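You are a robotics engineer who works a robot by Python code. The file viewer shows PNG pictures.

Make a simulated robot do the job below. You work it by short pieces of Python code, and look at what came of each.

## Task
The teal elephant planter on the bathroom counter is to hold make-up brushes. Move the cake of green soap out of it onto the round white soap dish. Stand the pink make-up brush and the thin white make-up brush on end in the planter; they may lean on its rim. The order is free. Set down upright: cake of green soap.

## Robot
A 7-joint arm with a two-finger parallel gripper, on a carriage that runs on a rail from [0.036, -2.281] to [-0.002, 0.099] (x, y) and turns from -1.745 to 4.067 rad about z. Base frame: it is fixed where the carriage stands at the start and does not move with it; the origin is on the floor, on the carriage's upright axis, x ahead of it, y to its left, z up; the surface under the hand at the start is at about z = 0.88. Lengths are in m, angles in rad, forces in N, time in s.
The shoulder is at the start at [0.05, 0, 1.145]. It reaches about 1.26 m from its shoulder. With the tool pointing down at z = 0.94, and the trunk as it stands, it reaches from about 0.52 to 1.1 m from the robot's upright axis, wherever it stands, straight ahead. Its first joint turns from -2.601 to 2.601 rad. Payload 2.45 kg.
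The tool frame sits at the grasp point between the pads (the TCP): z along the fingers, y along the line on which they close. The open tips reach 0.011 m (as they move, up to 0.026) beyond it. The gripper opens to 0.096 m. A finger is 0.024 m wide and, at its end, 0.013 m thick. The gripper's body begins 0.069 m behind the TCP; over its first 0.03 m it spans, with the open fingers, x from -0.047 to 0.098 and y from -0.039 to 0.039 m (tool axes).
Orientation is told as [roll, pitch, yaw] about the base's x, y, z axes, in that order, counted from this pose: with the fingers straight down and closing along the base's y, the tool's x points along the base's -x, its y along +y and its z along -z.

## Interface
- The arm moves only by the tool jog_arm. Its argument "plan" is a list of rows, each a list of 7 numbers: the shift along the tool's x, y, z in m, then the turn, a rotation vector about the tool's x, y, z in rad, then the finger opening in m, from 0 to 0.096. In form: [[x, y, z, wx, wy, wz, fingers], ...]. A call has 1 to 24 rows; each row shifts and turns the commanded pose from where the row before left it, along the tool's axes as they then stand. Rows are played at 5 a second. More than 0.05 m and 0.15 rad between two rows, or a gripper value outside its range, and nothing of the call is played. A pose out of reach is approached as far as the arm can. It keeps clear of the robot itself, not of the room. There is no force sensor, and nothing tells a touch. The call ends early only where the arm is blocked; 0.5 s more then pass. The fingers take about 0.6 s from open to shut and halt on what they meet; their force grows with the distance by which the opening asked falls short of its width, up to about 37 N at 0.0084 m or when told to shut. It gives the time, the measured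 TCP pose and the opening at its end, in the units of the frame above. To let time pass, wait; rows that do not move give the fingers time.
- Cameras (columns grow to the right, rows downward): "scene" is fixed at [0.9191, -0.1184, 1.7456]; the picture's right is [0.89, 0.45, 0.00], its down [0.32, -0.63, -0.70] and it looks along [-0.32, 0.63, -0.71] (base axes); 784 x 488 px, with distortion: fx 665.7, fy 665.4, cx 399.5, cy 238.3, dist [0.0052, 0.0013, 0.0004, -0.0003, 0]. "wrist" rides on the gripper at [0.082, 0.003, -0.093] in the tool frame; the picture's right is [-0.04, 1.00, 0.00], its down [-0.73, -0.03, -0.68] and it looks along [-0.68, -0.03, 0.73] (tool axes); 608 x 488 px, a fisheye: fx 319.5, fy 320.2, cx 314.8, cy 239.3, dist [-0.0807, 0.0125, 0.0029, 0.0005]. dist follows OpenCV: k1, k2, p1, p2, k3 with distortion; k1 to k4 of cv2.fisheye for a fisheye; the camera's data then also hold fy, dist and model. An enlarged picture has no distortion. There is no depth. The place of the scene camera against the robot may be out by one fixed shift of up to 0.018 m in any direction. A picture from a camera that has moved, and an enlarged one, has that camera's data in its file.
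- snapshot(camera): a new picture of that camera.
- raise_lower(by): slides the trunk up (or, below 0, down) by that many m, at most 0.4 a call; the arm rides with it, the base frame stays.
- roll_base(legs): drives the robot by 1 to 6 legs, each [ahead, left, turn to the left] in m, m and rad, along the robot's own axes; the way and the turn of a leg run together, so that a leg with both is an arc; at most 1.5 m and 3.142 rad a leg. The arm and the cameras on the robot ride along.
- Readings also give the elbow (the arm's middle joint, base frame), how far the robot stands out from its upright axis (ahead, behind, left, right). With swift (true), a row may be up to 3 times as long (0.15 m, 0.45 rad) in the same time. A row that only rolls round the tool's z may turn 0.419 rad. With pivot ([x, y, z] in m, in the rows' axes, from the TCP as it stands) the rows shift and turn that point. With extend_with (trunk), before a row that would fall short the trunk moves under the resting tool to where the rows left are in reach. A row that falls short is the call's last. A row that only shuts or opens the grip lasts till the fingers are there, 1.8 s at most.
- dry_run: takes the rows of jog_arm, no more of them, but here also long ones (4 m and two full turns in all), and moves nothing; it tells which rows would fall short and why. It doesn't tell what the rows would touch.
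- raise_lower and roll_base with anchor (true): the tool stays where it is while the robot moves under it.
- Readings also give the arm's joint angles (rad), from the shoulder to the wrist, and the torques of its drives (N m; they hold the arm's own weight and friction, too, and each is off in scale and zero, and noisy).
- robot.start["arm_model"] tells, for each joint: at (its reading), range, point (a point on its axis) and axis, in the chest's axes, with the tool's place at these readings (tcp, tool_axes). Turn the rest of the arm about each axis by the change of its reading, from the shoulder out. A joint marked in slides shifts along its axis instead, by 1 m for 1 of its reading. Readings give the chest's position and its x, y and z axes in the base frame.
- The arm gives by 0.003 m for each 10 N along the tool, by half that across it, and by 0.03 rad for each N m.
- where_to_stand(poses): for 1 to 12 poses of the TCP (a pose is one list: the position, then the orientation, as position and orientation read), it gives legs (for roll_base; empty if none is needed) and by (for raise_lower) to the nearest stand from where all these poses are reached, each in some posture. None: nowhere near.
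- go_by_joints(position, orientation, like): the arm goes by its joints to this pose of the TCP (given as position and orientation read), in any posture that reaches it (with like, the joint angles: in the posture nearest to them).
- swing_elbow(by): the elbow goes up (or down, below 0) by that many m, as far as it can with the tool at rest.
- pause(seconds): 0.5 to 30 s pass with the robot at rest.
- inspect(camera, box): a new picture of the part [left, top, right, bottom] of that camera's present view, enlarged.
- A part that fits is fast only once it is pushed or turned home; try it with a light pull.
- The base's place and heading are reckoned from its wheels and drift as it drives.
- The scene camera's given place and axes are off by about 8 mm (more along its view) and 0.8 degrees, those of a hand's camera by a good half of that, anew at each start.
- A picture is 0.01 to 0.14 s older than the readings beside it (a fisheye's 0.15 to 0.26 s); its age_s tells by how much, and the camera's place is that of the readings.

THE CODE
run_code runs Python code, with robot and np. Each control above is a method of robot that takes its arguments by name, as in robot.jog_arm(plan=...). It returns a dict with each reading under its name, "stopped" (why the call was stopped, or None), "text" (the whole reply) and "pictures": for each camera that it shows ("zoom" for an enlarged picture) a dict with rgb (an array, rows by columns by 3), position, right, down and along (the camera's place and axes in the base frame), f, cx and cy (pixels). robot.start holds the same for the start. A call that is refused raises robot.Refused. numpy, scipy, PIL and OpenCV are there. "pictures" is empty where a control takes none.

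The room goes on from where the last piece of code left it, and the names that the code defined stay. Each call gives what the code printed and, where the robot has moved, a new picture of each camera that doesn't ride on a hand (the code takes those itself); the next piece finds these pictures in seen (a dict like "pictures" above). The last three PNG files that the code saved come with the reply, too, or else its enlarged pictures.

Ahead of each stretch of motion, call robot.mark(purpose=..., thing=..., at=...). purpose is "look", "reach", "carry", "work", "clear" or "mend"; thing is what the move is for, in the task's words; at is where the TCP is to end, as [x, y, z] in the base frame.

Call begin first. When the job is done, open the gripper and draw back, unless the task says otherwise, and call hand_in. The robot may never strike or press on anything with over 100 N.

Request:
begin()

```text
The code runs in /workdir/runs/start0.
time: 0.0
position: [0.746, -0.066, 1.145]
orientation: [0.002, 0.0, 0.0]
finger_gap: 0.0962
joint angles: [0.094, 1.871, 0.133, 0.14, 0.002, -1.869, -0.094]
joint torques: [-0.01, 24.44, 13.94, 7.05, -0.03, -0.03, 0.08]
elbow: [0.6505, -0.0571, 1.3299]
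trunk travel left (down, up): [-0.65, 0.06]
robot x, y, heading: [-0.0022, 0.0005, 0.0]
stands out: [0.794, 0.267, 0.327, 2.492]
chest position: [0.0004, 0.0005, 1.1446]
chest axes: [[1.0, 0.0, 0.0], [0.0, 1.0, 0.0], [0.0, 0.0, 1.0]]
at 0 s; pictures: scene
```

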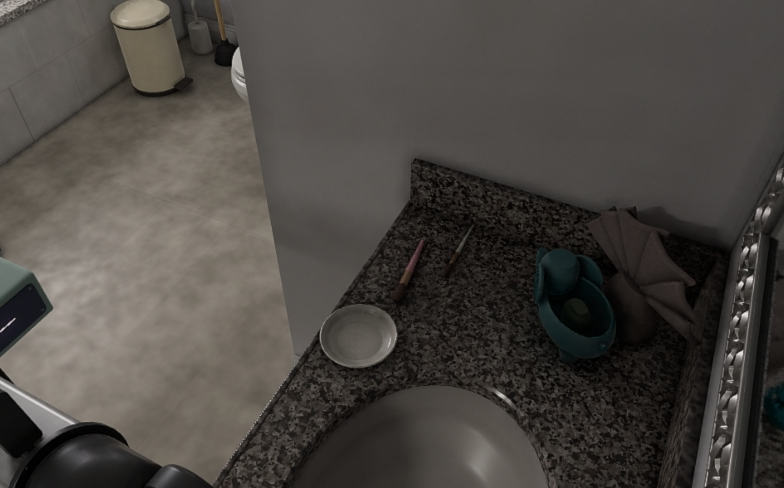

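```python
from PIL import Image
import cv2, json
print({k:(v if k!='pictures' else list(v)) for k,v in robot.start.items()})
def info(p): print({k:(np.round(v,4).tolist() if not isinstance(v,(str,type(None))) else v) for k,v in p.items() if k!='rgb'})
sc=robot.start['pictures']['scene']; info(sc)
w=robot.snapshot(camera='wrist'); print(w['text']); w0=w['pictures']['wrist']; info(w0)
def bright(rgb,g=0.6): return (255*(rgb/255.)**g).astype(np.uint8)
Image.fromarray(bright(w0['rgb'],0.8)).resize((1216,976)).save('w0.png')
z1=robot.inspect(camera='scene',box=[305,205,505,380])['pictures']['zoom']; info(z1)
Image.fromarray(bright(z1['rgb'])).save('z1.png')
z2=robot.inspect(camera='scene',box=[510,200,710,380])['pictures']['zoom']; info(z2)
Image.fromarray(bright(z2['rgb'])).save('z2.png')
print(z1['rgb'].shape)
```

```text
{'stopped': None, 'text': 'time: 0.0\nposition: [0.746, -0.066, 1.145]\norientation: [0.002, 0.0, 0.0]\nfinger_gap: 0.0962\njoint angles: [0.094, 1.871, 0.133, 0.14, 0.002, -1.869, -0.094]\njoint torques: [-0.01, 24.44, 13.94, 7.05, -0.03, -0.03, 0.08]\nelbow: [0.6505, -0.0571, 1.3299]\ntrunk travel left (down, up): [-0.65, 0.06]\nrobot x, y, heading: [-0.0022, 0.0005, 0.0]\nstands out: [0.794, 0.267, 0.327, 2.492]\nchest position: [0.0004, 0.0005, 1.1446]\nchest axes: [[1.0, 0.0, 0.0], [0.0, 1.0, 0.0], [0.0, 0.0, 1.0]]', 'time': 0.0, 'position': [0.746, -0.066, 1.145], 'orientation': [0.002, 0.0, 0.0], 'finger_gap': 0.0962, 'joint angles': [0.094, 1.871, 0.133, 0.14, 0.002, -1.869, -0.094], 'joint torques': [-0.01, 24.44, 13.94, 7.05, -0.03, -0.03, 0.08], 'elbow': [0.6505, -0.0571, 1.3299], 'trunk travel left (down, up)': [-0.65, 0.06], 'robot x, y, heading': [-0.0022, 0.0005, 0.0], 'stands out': [0.794, 0.267, 0.327, 2.492], 'chest position': [0.0004, 0.0005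, 1.1446], 'chest axes': [[1.0, 0.0, 0.0], [0.0, 1.0, 0.0], [0.0, 0.0, 1.0]], 'pictures': ['scene', 'wrist'], 'arm_model': {'at': [0.09512, 1.87029, 0.13177, 0.1405, 0.00122, -1.86977, -0.09512], 'range': [[-2.56563, 2.56563], [0.66323, 2.40855], [0.0, 0.29671], [0.0, 0.29671], [-2.86234, 2.86234], [-2.00713, 2.00713], [-3.00197, 3.00197]], 'point': [[0.05, 0.0, -0.13], [0.05, 0.0, 0.0], [0.4988, -0.0428, 0.1392], [0.6514, -0.0574, 0.1866], [0.6514, -0.0574, 0.1866], [0.7465, -0.0664, 0.2161], [0.7465, -0.0664, 0.1511]], 'axis': [[0.0, 0.0, -1.0], [-0.095, -0.9955, 0.0], [0.9512, -0.0907, 0.2951], [0.9512, -0.0907, 0.2951], [0.9512, -0.0907, 0.2951], [-0.0946, -0.9955, -0.0012], [0.0007, 0.0011, -1.0]], 'slides': [False, False, True, True, False, False, False], 'tcp': [0.7466, -0.0662, -0.0005], 'tool_axes': [[-1.0, -0.0003, -0.0007], [-0.0004, 1.0, 0.0011], [0.0007, 0.0011, -1.0]]}}
{'position': [0.9191, -0.1184, 1.7456], 'right': [0.8931, 0.4499, 0.0], 'down': [0.3194, -0.6342, -0.7041], 'along': [-0.3168, 0.6288, -0.7101], 'f': 665.7, 'cx': 399.5, 'cy': 238.3, 'fy': 665.4, 'dist': [0.0052, 0.0013, 0.0004, -0.0003, 0.0], 'model': 'radial', 'age_s': 0.049}
taken
{'position': [0.6647, -0.064, 1.2385], 'right': [0.0401, 0.9992, 0.0014], 'down': [0.7332, -0.0303, 0.6794], 'along': [0.6789, -0.0263, -0.7338], 'f': 319.5, 'cx': 314.8, 'cy': 239.3, 'fy': 320.2, 'dist': [-0.0807, 0.0125, 0.0029, 0.0005], 'model': 'fisheye', 'age_s': 0.254}
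{'position': [0.9191, -0.1184, 1.7456], 'right': [0.8931, 0.4499, 0.0], 'down': [0.3194, -0.6342, -0.7041], 'along': [-0.3168, 0.6288, -0.7101], 'f': 1858.1, 'cx': 376.5, 'cy': 92.9, 'age_s': 0.049}
{'position': [0.9191, -0.1184, 1.7456], 'right': [0.8931, 0.4499, 0.0], 'down': [0.3194, -0.6342, -0.7041], 'along': [-0.3168, 0.6288, -0.7101], 'f': 1805.9, 'cx': -178.8, 'cy': 104.0, 'age_s': 0.049}
(488, 784, 3)
at 0 s; pictures: w0.png, z1.png, z2.png
```

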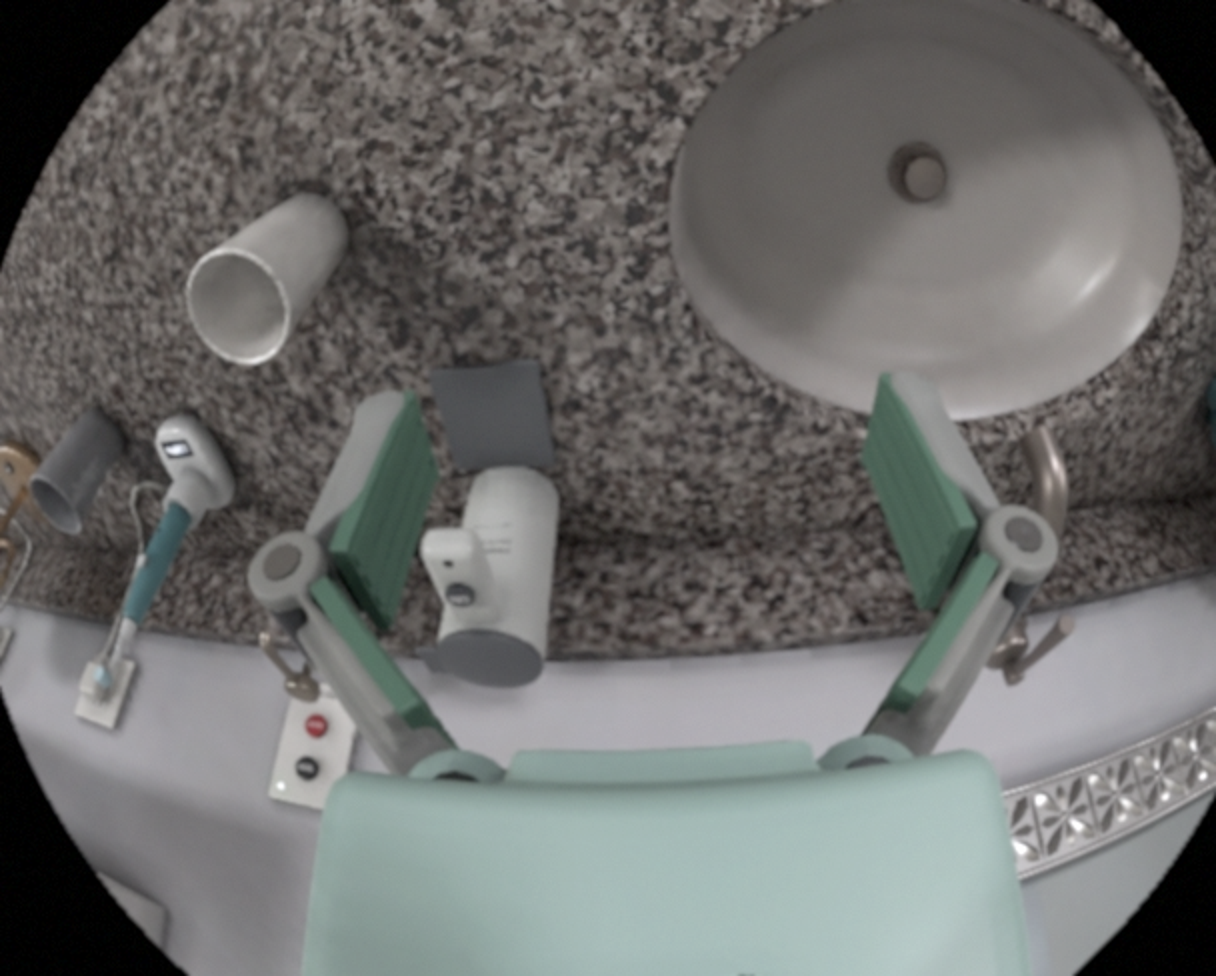

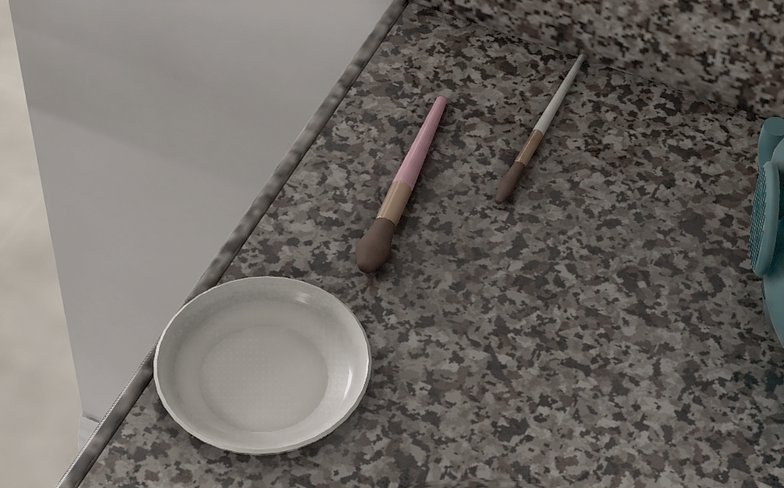

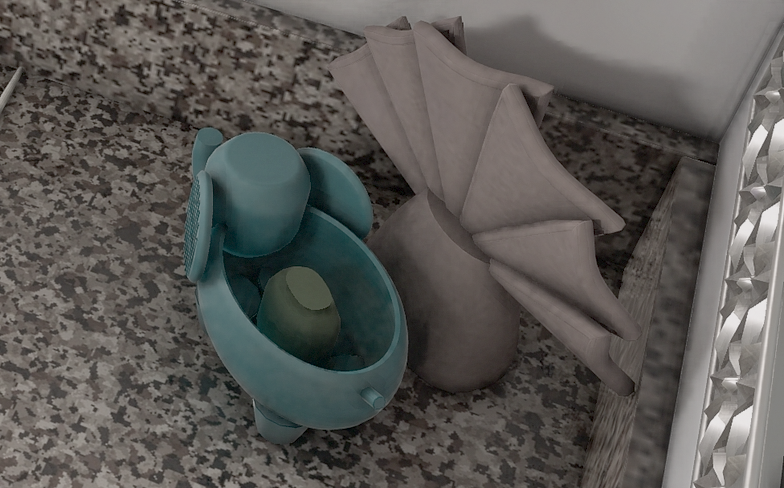

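```python
def ray(p,u,v):
    R=np.array([p['right'],p['down'],p['along']]).T
    m=p.get('model')
    if m=='fisheye':
        K=np.array([[p['f'],0,p['cx']],[0,p['fy'],p['cy']],[0,0,1.]])
        q=cv2.fisheye.undistortPoints(np.array([[[u,v]]],float),K,np.array(p['dist'],float))[0,0]
    elif m=='radial':
        K=np.array([[p['f'],0,p['cx']],[0,p['fy'],p['cy']],[0,0,1.]])
        q=cv2.undistortPoints(np.array([[[u,v]]],float),K,np.array(p['dist'],float))[0,0]
    else:
        q=[(u-p['cx'])/p['f'],(v-p['cy'])/p['f']]
    d=R@np.array([q[0],q[1],1.]); return np.array(p['position'],float),d/np.linalg.norm(d)
def onz(p,u,v,z):
    o,d=ray(p,u,v); return o+d*(z-o[2])/d[2]
def proj(p,X):
    X=np.atleast_2d(np.array(X,float))
    R=np.array([p['right'],p['down'],p['along']]); c=(X-np.array(p['position']))@R.T
    m=p.get('model')
    if m=='fisheye':
        r=np.hypot(c[:,0],c[:,1]); th=np.arctan2(r,c[:,2]); k=p['dist']
        td=th*(1+k[0]*th**2+k[1]*th**4+k[2]*th**6+k[3]*th**8)
        return np.c_[p['cx']+p['f']*td*c[:,0]/r,p['cy']+p['fy']*td*c[:,1]/r]
    x=c[:,0]/c[:,2];y=c[:,1]/c[:,2]
    if m=='radial':
        k=p['dist'];r2=x*x+y*y;s=1+k[0]*r2+k[1]*r2*r2
        x,y=x*s+2*k[2]*x*y+k[3]*(r2+2*x*x),y*s+k[2]*(r2+2*y*y)+2*k[3]*x*y
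    return np.c_[p['cx']+p['f']*x,p['cy']+p.get('fy',p['f'])*y]
def tri(obs):
    A=np.zeros((3,3));b=np.zeros(3);L=[]
    for p,u,v in obs:
        o,d=ray(p,u,v);M=np.eye(3)-np.outer(d,d);A+=M;b+=M@o;L.append((M,o))
    X=np.linalg.solve(A,b);return X,[round(float(np.linalg.norm(M@(X-o))),4) for M,o in L]
np.set_printoptions(precision=4,suppress=True)
for n,u,v,z in [('dish c',262,365,.9),('dish l',154,368,.9),('dish r',371,362,.9),('pink tip',442,97,.885),('pink ferrule',402,185,.887),('pink fer2',387,220,.888),('pink head',368,270,.89),('white tip',583,54,.883),('white fer',538,133,.884),('white head',499,202,.885),('wallbase',585,65,.88),('wallbase2',410,10,.88)]:
    print(n,onz(z1,u,v,z))
for n,u,v,z in [('soap top',308,288,.94),('head top',258,155,1.0),('tail',378,403,.95),('foot',280,440,.88),('rim near',350,372,.96),('rim r',398,320,.96),('rim l',222,270,.96),('vase',465,385,.9),('fan',330,62,1.05),('fan',512,85,1.05),('fan',625,225,1.05),('fan',632,392,1.0),('corner',715,160,.98)]:
    print(n,onz(z2,u,v,z))
z3=robot.inspect(camera='scene',box=[525,240,655,370])['pictures']['zoom']; info(z3)
Image.fromarray(bright(z3['rgb'],0.5)).resize((1568,976),Image.LANCZOS).save('z3.png')
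Image.fromarray(bright(sc['rgb'],0.6)).resize((1568,976),Image.LANCZOS).save('s.png')
```

```text
dish c [0.5811 0.41   0.9   ]
dish l [0.5282 0.3811 0.9   ]
dish r [0.6346 0.4393 0.9   ]
pink tip [0.5749 0.6595 0.885 ]
pink ferrule [0.5864 0.5772 0.887 ]
pink fer2 [0.5912 0.5466 0.888 ]
pink head [0.5994 0.505  0.89  ]
white tip [0.6409 0.7401 0.883 ]
white fer [0.6432 0.6588 0.884 ]
white head [0.6452 0.5931 0.885 ]
wallbase [0.6452 0.7339 0.88  ]
wallbase2 [0.5174 0.73   0.88  ]
soap top [0.8743 0.5879 0.94  ]
head top [0.8254 0.6167 1.    ]
tail [0.9301 0.5192 0.95  ]
foot [0.8877 0.5249 0.88  ]
rim near [0.9115 0.5243 0.96  ]
rim r [0.9257 0.5706 0.96  ]
rim l [0.8286 0.5613 0.96  ]
vase [0.972 0.594 0.9  ]
fan [0.8463 0.654  1.05  ]
fan [0.9404 0.681  1.05  ]
fan [1.0129 0.6041 1.05  ]
fan [1.0416 0.5431 1.    ]
corner [1.0604 0.7517 0.98  ]
{'position': [0.9191, -0.1184, 1.7456], 'right': [0.8931, 0.4499, 0.0], 'down': [0.3194, -0.6342, -0.7041], 'along': [-0.3168, 0.6288, -0.7101], 'f': 2499.9, 'cx': -323.3, 'cy': -6.4, 'age_s': 0.049}
at 0 s; pictures: z3.png, s.png
```

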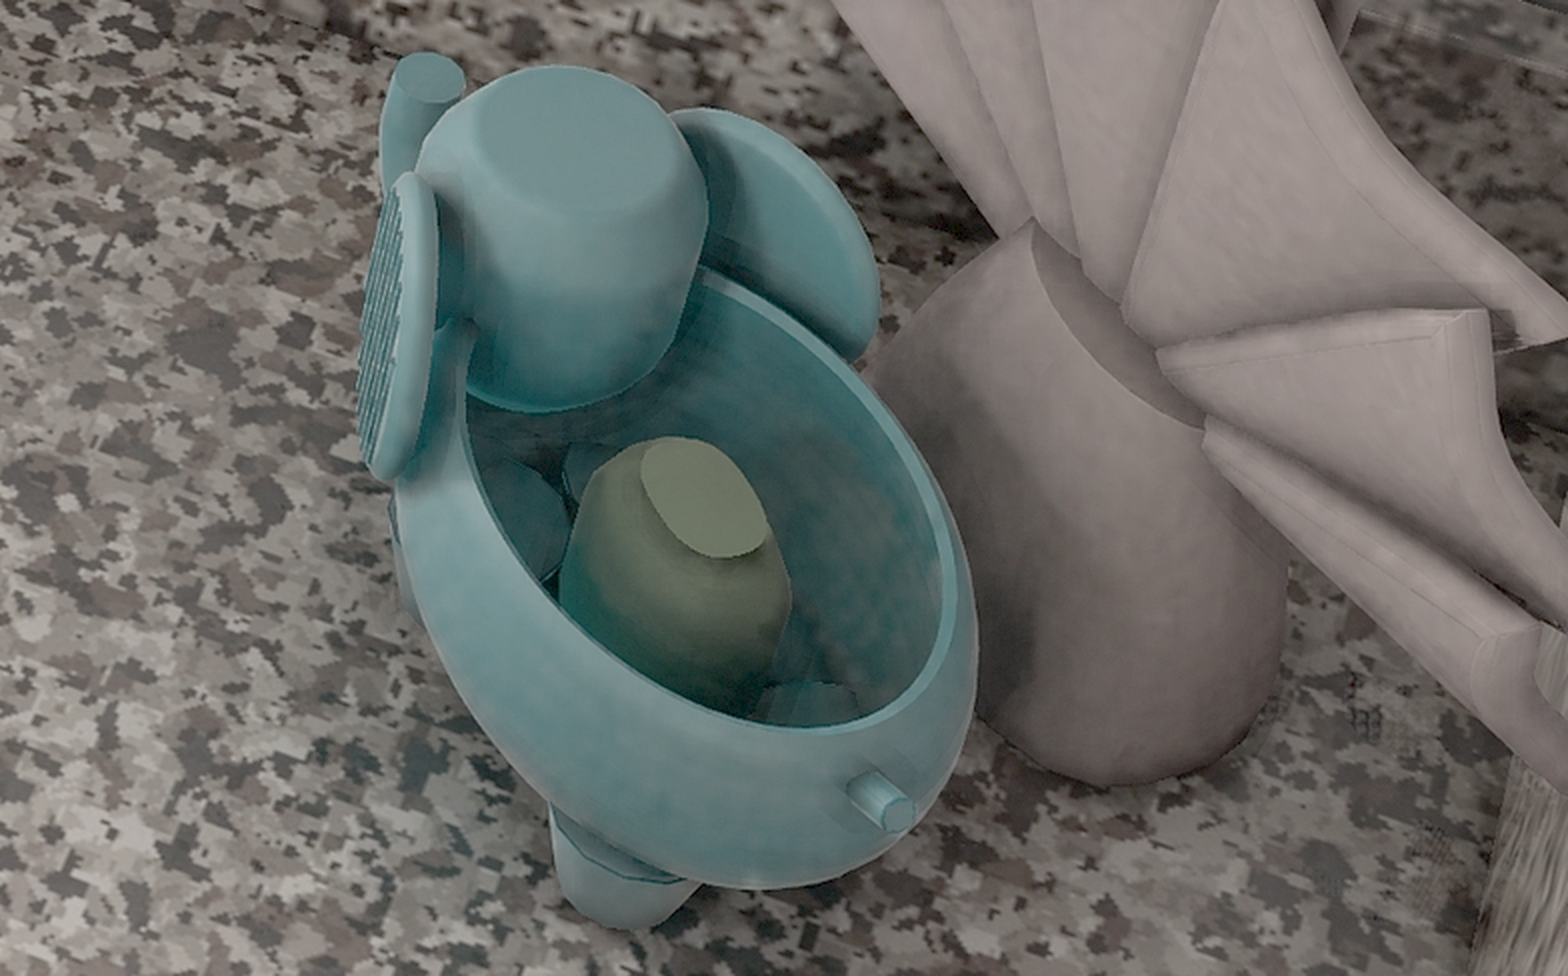

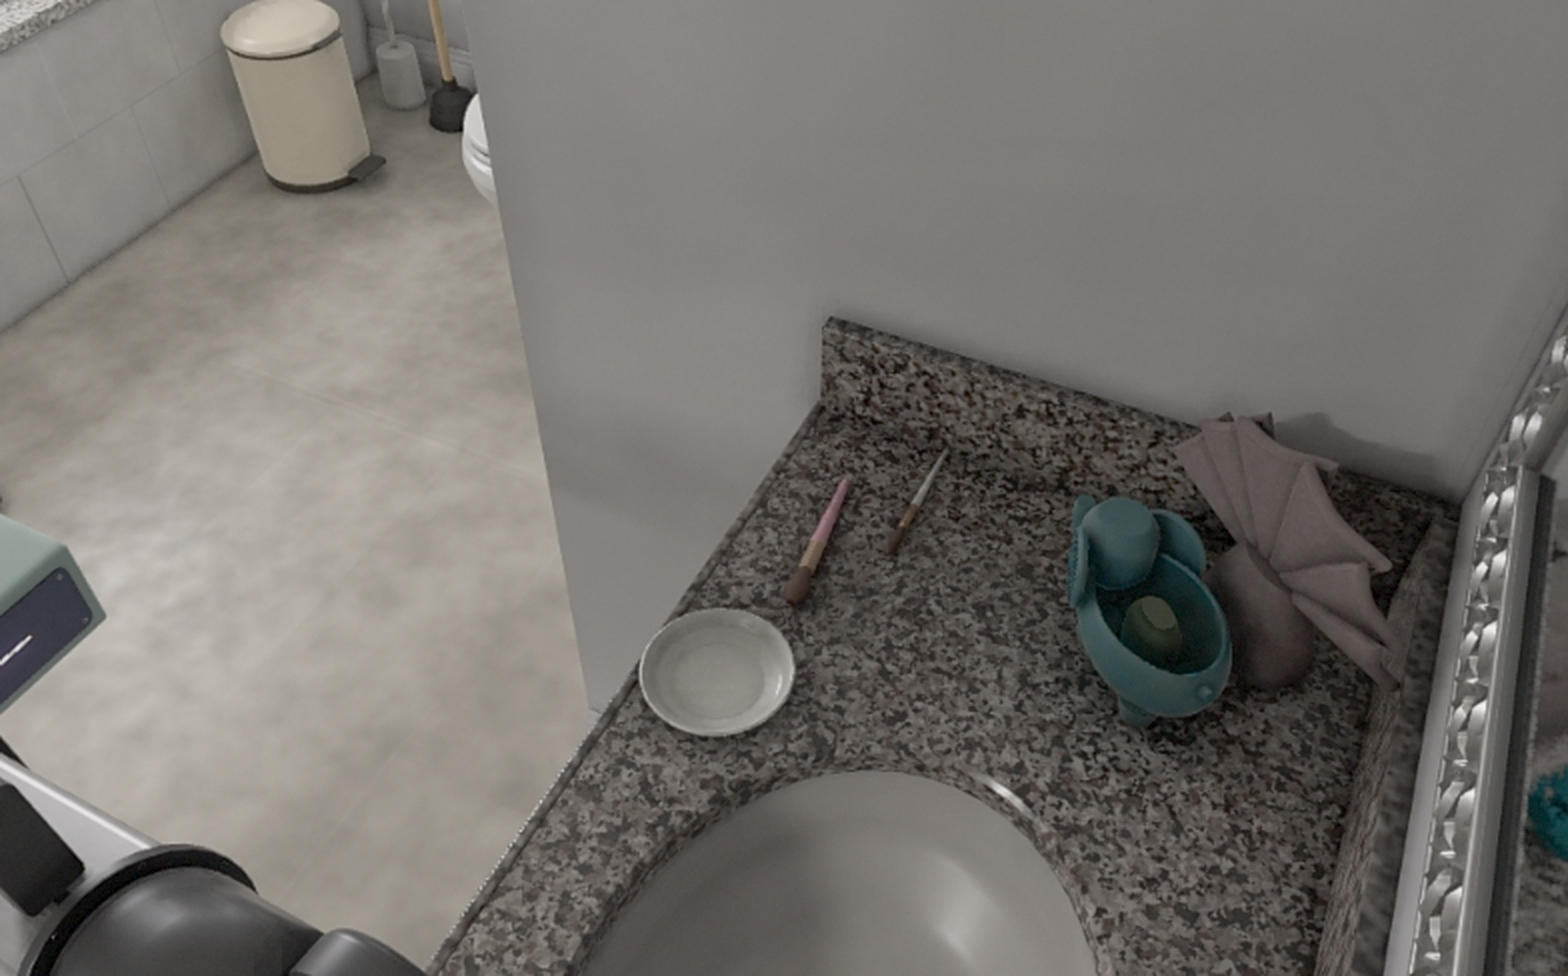

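```python
from scipy.spatial.transform import Rotation as Rot, Slerp
R0=np.diag([-1.,1,-1])
def RofO(o): return Rot.from_euler('xyz',o).as_matrix()@R0
def OofR(R): return Rot.from_matrix(R@R0).as_euler('xyz')
def Ryaw(deg): return RofO([0,0,np.radians(deg)])
cur={'p':np.array(robot.start['position']),'R':RofO(robot.start['orientation']),'g':0.096}
def rows_from(poses,start=None):
    s=start or cur; p,R=s['p'],s['R']; rows=[]
    for q,Q,g in poses:
        rows.append([*(R.T@(q-p)),*Rot.from_matrix(R.T@Q).as_rotvec(),float(np.clip(g,0,0.096))]); p,R=q,Q
    return [[float(x) for x in r] for r in rows]
def path(wps,step=0.04,rstep=0.12,blend=0.35,start=None,ease=True,n=None):
    """wps: list of (p,R,g); rounded corners; returns sampled poses"""
    s=start or cur
    P=[s['p']]+[np.array(w[0],float) for w in wps]; Rs=[s['R']]+[w[1] for w in wps]; G=[s['g']]+[w[2] for w in wps]
    L=[max(np.linalg.norm(P[i+1]-P[i])/step,Rot.from_matrix(Rs[i].T@Rs[i+1]).magnitude()/rstep,1e-3) for i in range(len(wps))]
    T=np.r_[0,np.cumsum(L)]
    sl=Slerp(T,Rot.from_matrix(np.array(Rs))); P=np.array(P)
    def pos(t):
        for i in range(1,len(T)-1):
            b=blend*min(L[i-1],L[i])
            if abs(t-T[i])<b:
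                a=P[i]+(P[i-1]-P[i])*b/L[i-1]; c=P[i]+(P[i+1]-P[i])*b/L[i]; u=(t-T[i]+b)/(2*b)
                return (1-u)**2*a+2*u*(1-u)*P[i]+u*u*c
        return np.array([np.interp(t,T,P[:,k]) for k in range(3)])
    N=n or int(np.ceil(T[-1]))+(1 if ease else 0)
    w=np.ones(N)
    if ease and N>=3: w[0]=0.55; w[-1]=0.45
    ts=np.clip(np.cumsum(w)/w.sum()*T[-1],0,T[-1])
    return [(pos(t),sl(t).as_matrix(),float(np.interp(t,T,G))) for t in ts]
last={}
def play(poses,**kw):
    global last
    rows=rows_from(poses)
    for i in range(0,len(rows),24):
        r=robot.jog_arm(plan=rows[i:i+24],**kw); last=r
        q,Q,g=poses[min(i+23,len(poses)-1)]; cur.update(p=q,R=Q,g=g)
        if r['stopped']: print('STOPPED',r['stopped']); break
    e=np.array(r['position'])-cur['p']; er=Rot.from_matrix(RofO(r['orientation'])@cur['R'].T).as_rotvec()
    print('t',r['time'],'pos',r['position'],'ori',r['orientation'],'gap',r['finger_gap'],'err',e,er,'\n q',r['joint angles'],'tau',r['joint torques'],'chest',r['chest position'])
    return r
def dry(poses,start=None):
    rows=rows_from(poses,start); print(len(rows),'rows'); print(robot.dry_run(plan=rows[:24])['text'])
def wsnap(name=None,g=0.7,s=2):
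    p=robot.snapshot(camera='wrist')['pictures']['wrist']
    if name: Image.fromarray(bright(p['rgb'],g)).resize((608*s,488*s),Image.LANCZOS).save(name)
    return p
def zoom(cam,box,name=None,g=0.6,s=1):
    p=robot.inspect(camera=cam,box=[int(b) for b in box])['pictures']['zoom']
    if name:
        h,w=p['rgb'].shape[:2]; Image.fromarray(bright(p['rgb'],g)).resize((w*s,h*s),Image.LANCZOS).save(name)
    return p
pp=path([([0.83,0.44,1.15],Ryaw(0),0.07),([0.875,0.58,1.15],Ryaw(-43),0.06),([0.875,0.58,0.94],Ryaw(-43),0.06)],step=0.048,rstep=0.14)
dry(pp)
```

```text
22 rows
every row is in reach
at 0 s; pictures: scene
```

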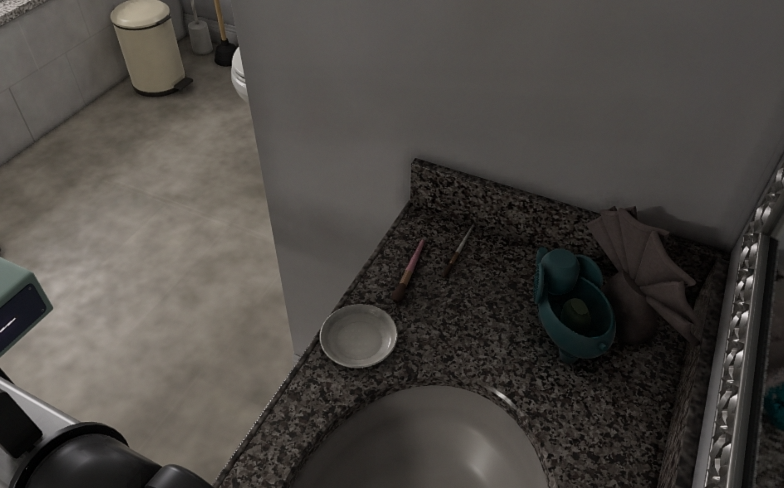

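```python
zp=zoom('scene',[510,262,640,343],'zp.png',0.5,2)
zb=zoom('scene',[365,218,505,308],'zb.png',0.6,2)
zd=zoom('scene',[295,295,425,376],'zd.png',0.7,2)
```

```text
at 0 s; pictures: zp.png, zb.png, zd.png
```

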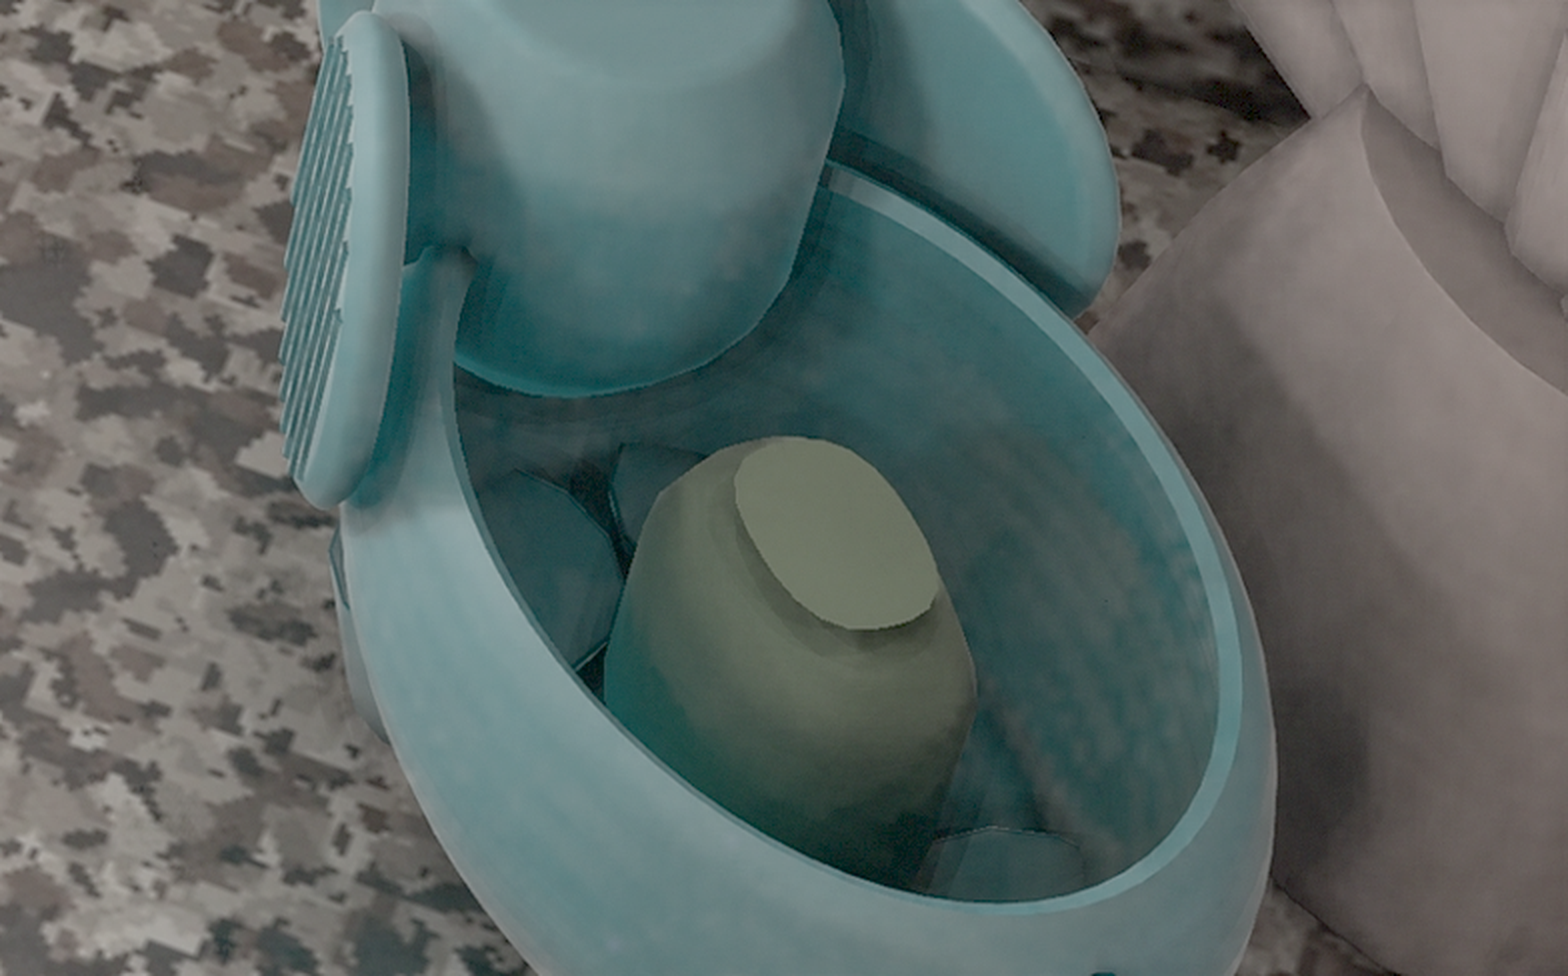

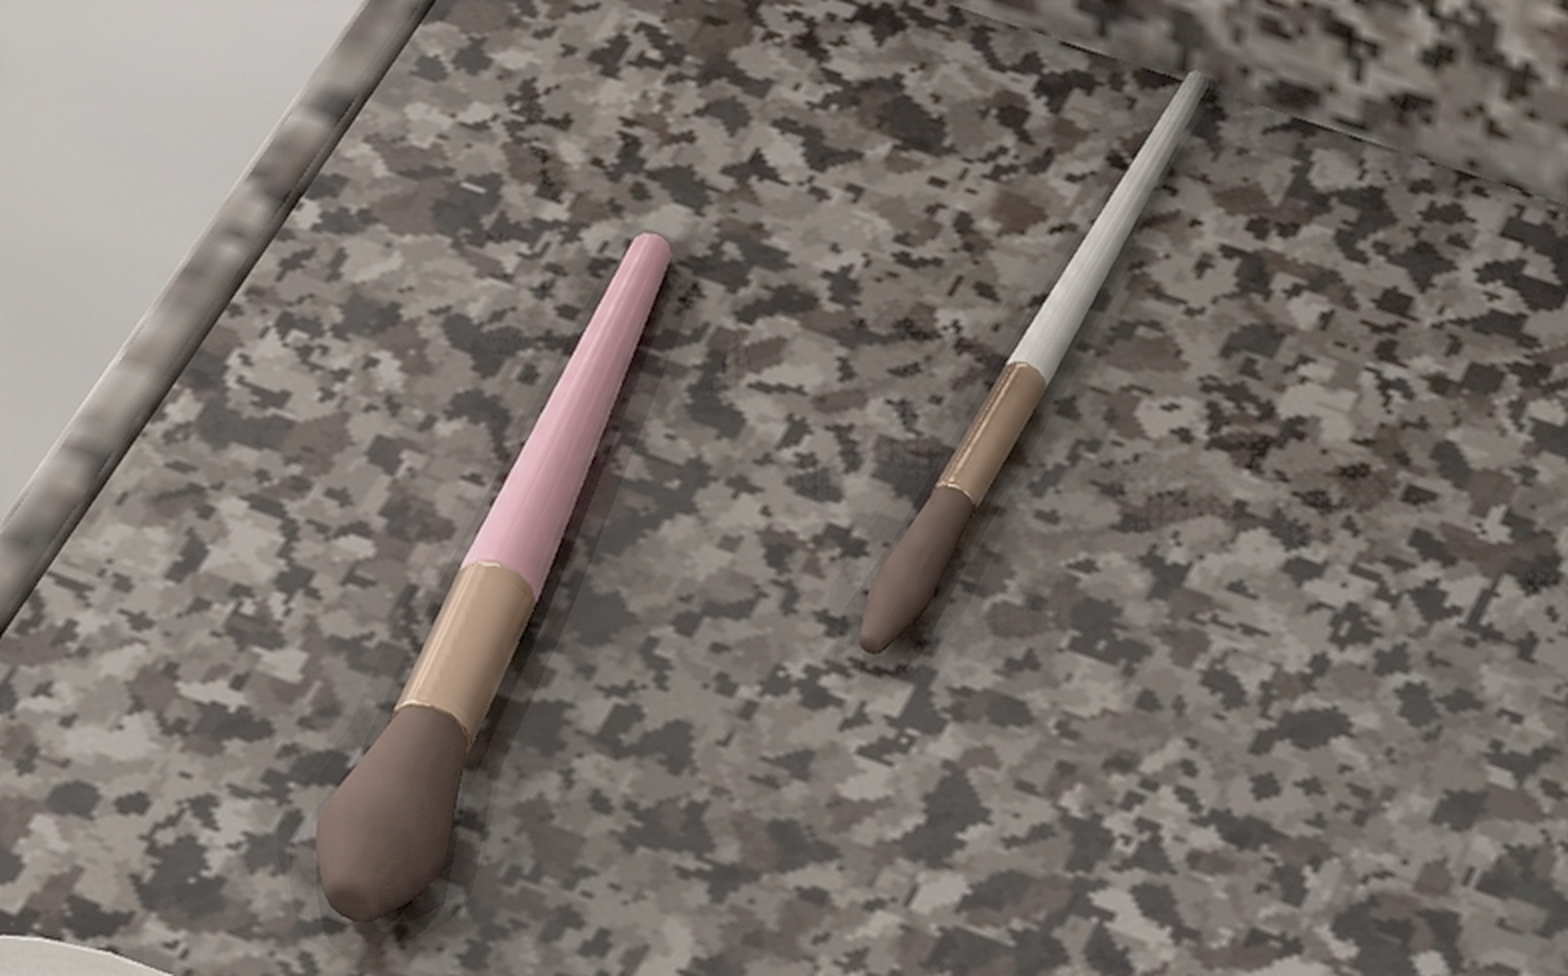

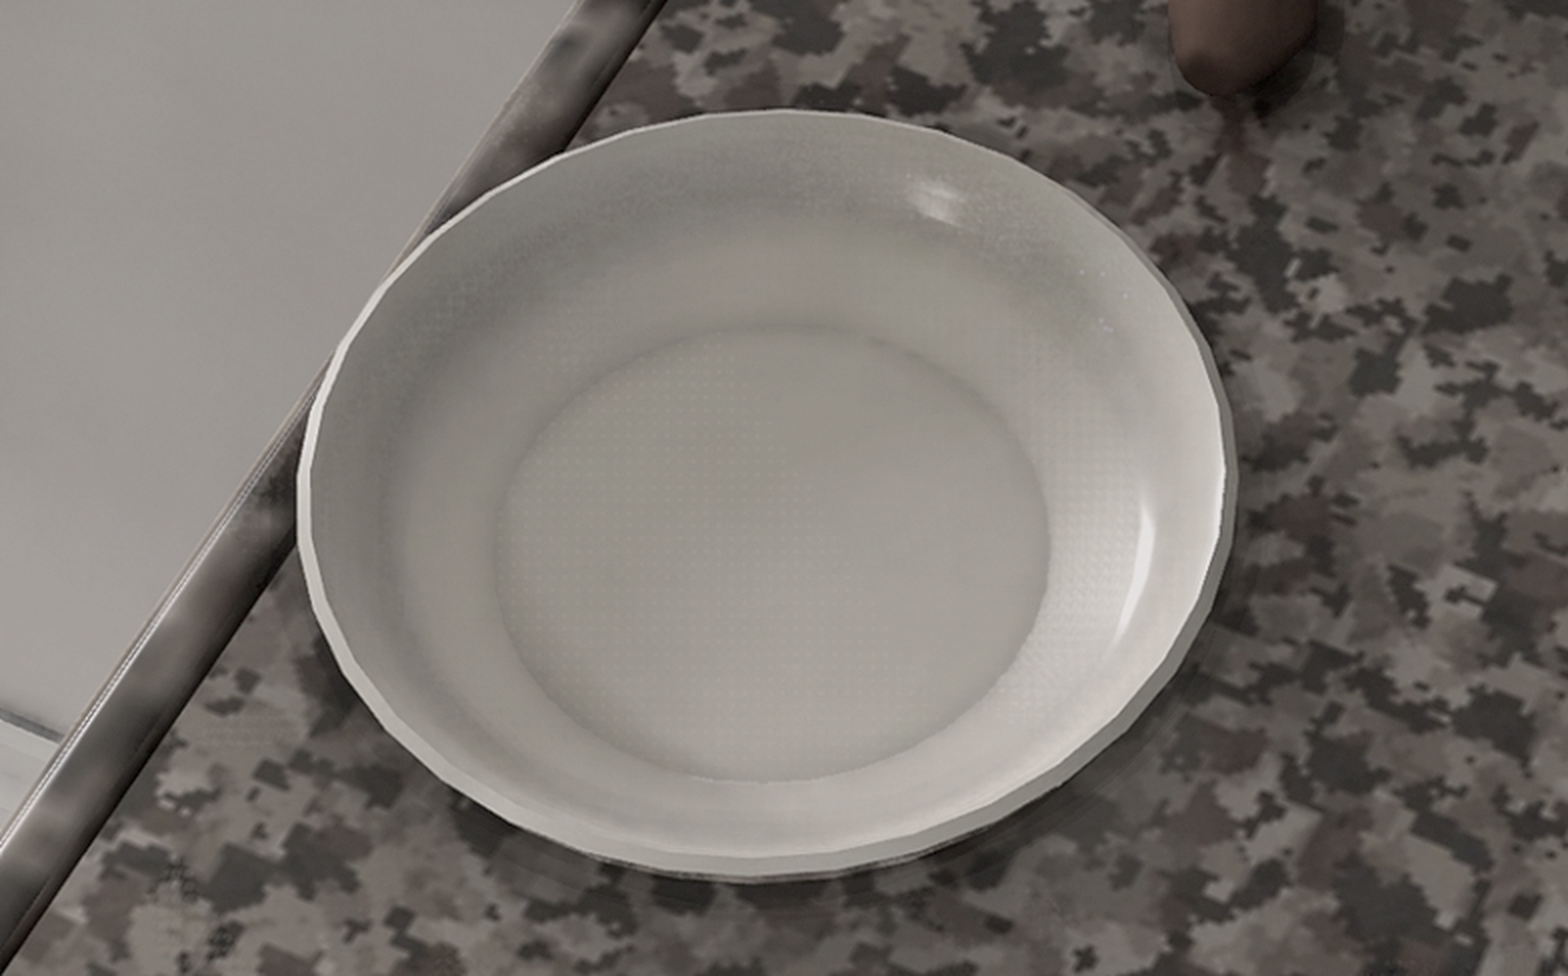

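```python
robot.mark(purpose='reach',thing='cake of green soap',at=[0.875,0.58,0.95])
r=play(path([([0.848,0.465,1.145],Ryaw(-28),0.07)],step=0.045))
w1=wsnap('w1.png'); info(w1)
c=proj(w1,[0.875,0.58,0.96])[0]; print(c)
w1z=zoom('wrist',[max(c[0]-110,0),max(c[1]-90,0),min(c[0]+110,608),max(c[1]-90,0)+176],'w1z.png',0.6,2); info(w1z)
```

```text
t 3.5 pos [0.8497, 0.4636, 1.1446] ori [0.001, 0.001, -0.485] gap 0.0702 err [ 0.0017 -0.0014 -0.0004] [0.0014 0.0004 0.0037] 
 q [-0.525, 1.799, 0.241, 0.248, 0.002, -1.798, 1.012] tau [-1.2, 32.59, 10.66, 5.79, -0.06, -0.08, 0.1] chest [0.0004, 0.0005, 1.1446]
{'position': [0.7773, 0.5033, 1.2379], 'right': [0.5016, 0.8651, 0.0022], 'down': [0.6353, -0.37, 0.6778], 'along': [0.5872, -0.3385, -0.7353], 'f': 319.5, 'cx': 314.8, 'cy': 239.3, 'fy': 320.2, 'dist': [-0.0807, 0.0125, 0.0029, 0.0005], 'model': 'fisheye', 'age_s': 0.227}
[440.6596  69.2801]
{'position': [0.7773, 0.5033, 1.2379], 'right': [0.5016, 0.8651, 0.0022], 'down': [0.6353, -0.37, 0.6778], 'along': [0.5872, -0.3385, -0.7353], 'f': 290.1, 'cx': -14.2, 'cy': 621.8, 'age_s': 0.227}
at 4 s; pictures: scene, w1.png, w1z.png
```

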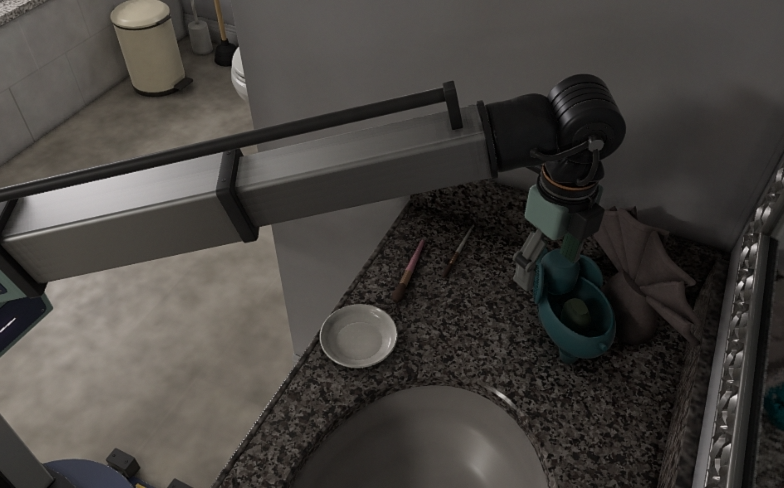

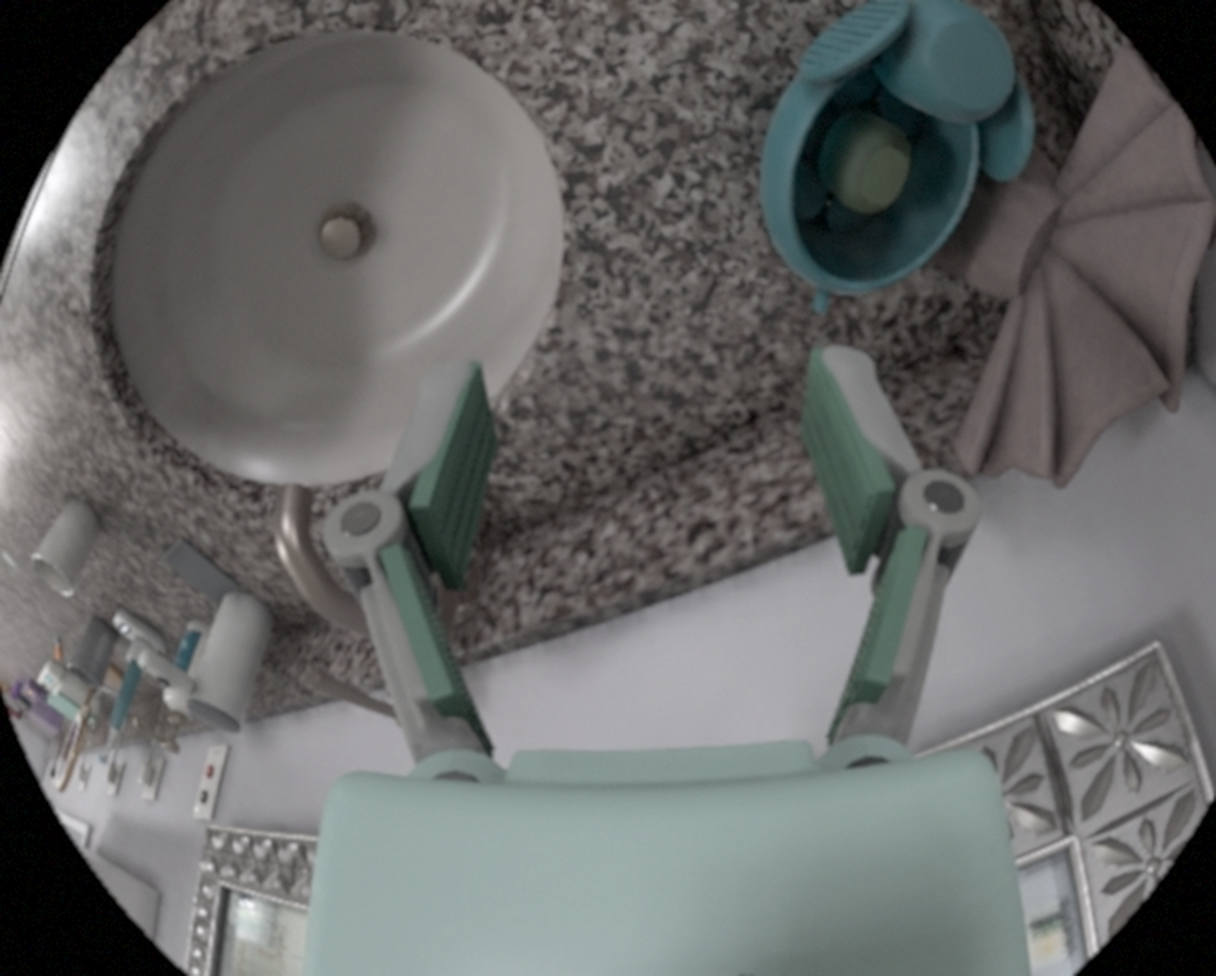

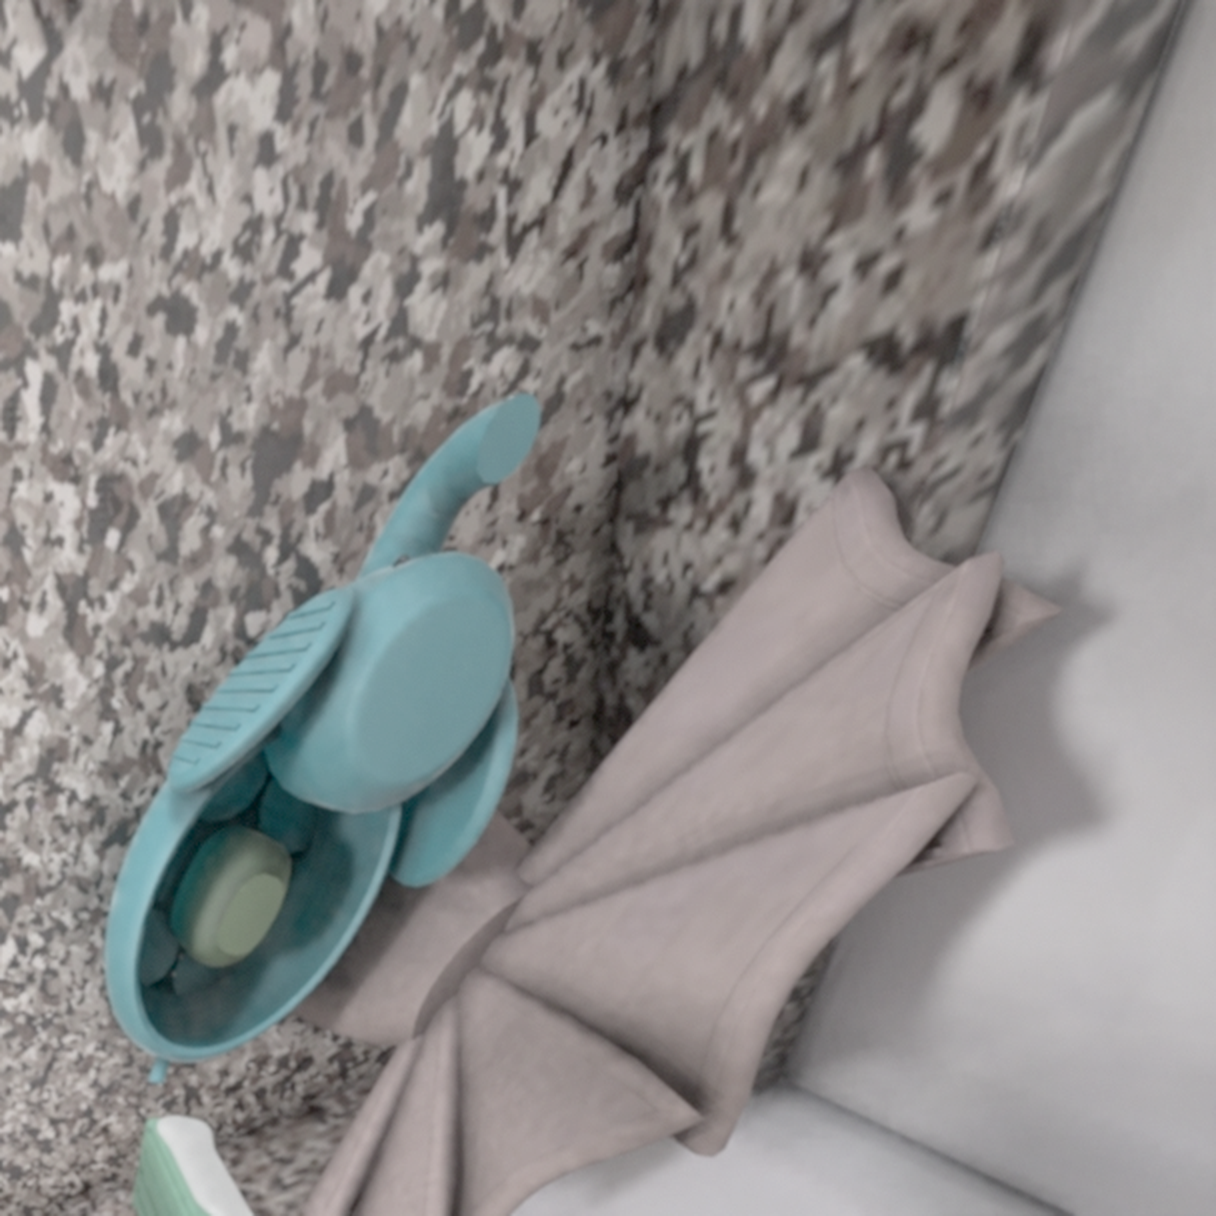

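```python
w1p=zoom('wrist',[385,35,495,150],'w1p.png',0.55,2); info(w1p); print(w1p['rgb'].shape)
def U(p,u,v,s=2): return (p,(u+.5)/s-.5,(v+.5)/s-.5)
print('soap top',tri([U(zp,836,533),U(w1z,249,915)]))
print('head top',tri([U(z3,577,140),U(w1z,437,697)]))
print('trunk tip',tri([U(z3,429,78),U(w1z,509,438)]))
print('tail',tri([U(z3,897,816),U(w1z,156,1078)]))
print('fan a',tri([U(z2,512,85,1),U(w1z,972,775)]))
print('fan b',tri([U(z2,592,222,1),U(w1z,703,1115)]))
print('fan c',tri([U(z2,331,63,1),U(w1z,855,473)]))
print('fan d',tri([U(z2,366,33,1),U(w1z,975,560)]))
s1g=zoom('scene',[490,160,630,300],'s1g.png',0.6,2)
```

```text
{'position': [0.7773, 0.5033, 1.2379], 'right': [0.5016, 0.8651, 0.0022], 'down': [0.6353, -0.37, 0.6778], 'along': [0.5872, -0.3385, -0.7353], 'f': 931.4, 'cx': -194.1, 'cy': 882.0, 'age_s': 0.227}
(608, 608, 3)
soap top (array([0.8814, 0.566 , 0.9727]), [0.0071, 0.0071])
head top (array([0.8352, 0.6128, 1.011 ]), [0.0083, 0.0083])
trunk tip (array([0.7975, 0.652 , 0.9728]), [0.0079, 0.0079])
tail (array([0.935 , 0.5115, 0.9674]), [0.0068, 0.0068])
fan a (array([0.9422, 0.7512, 1.0041]), [0.0115, 0.0115])
fan b (array([1.0036, 0.6598, 1.0305]), [0.0286, 0.0286])
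fan c (array([0.8444, 0.6994, 1.014 ]), [0.0043, 0.0043])
fan d (array([0.8589, 0.6861, 1.0561]), [0.0045, 0.0045])
at 4 s; pictures: w1p.png, s1g.png
```

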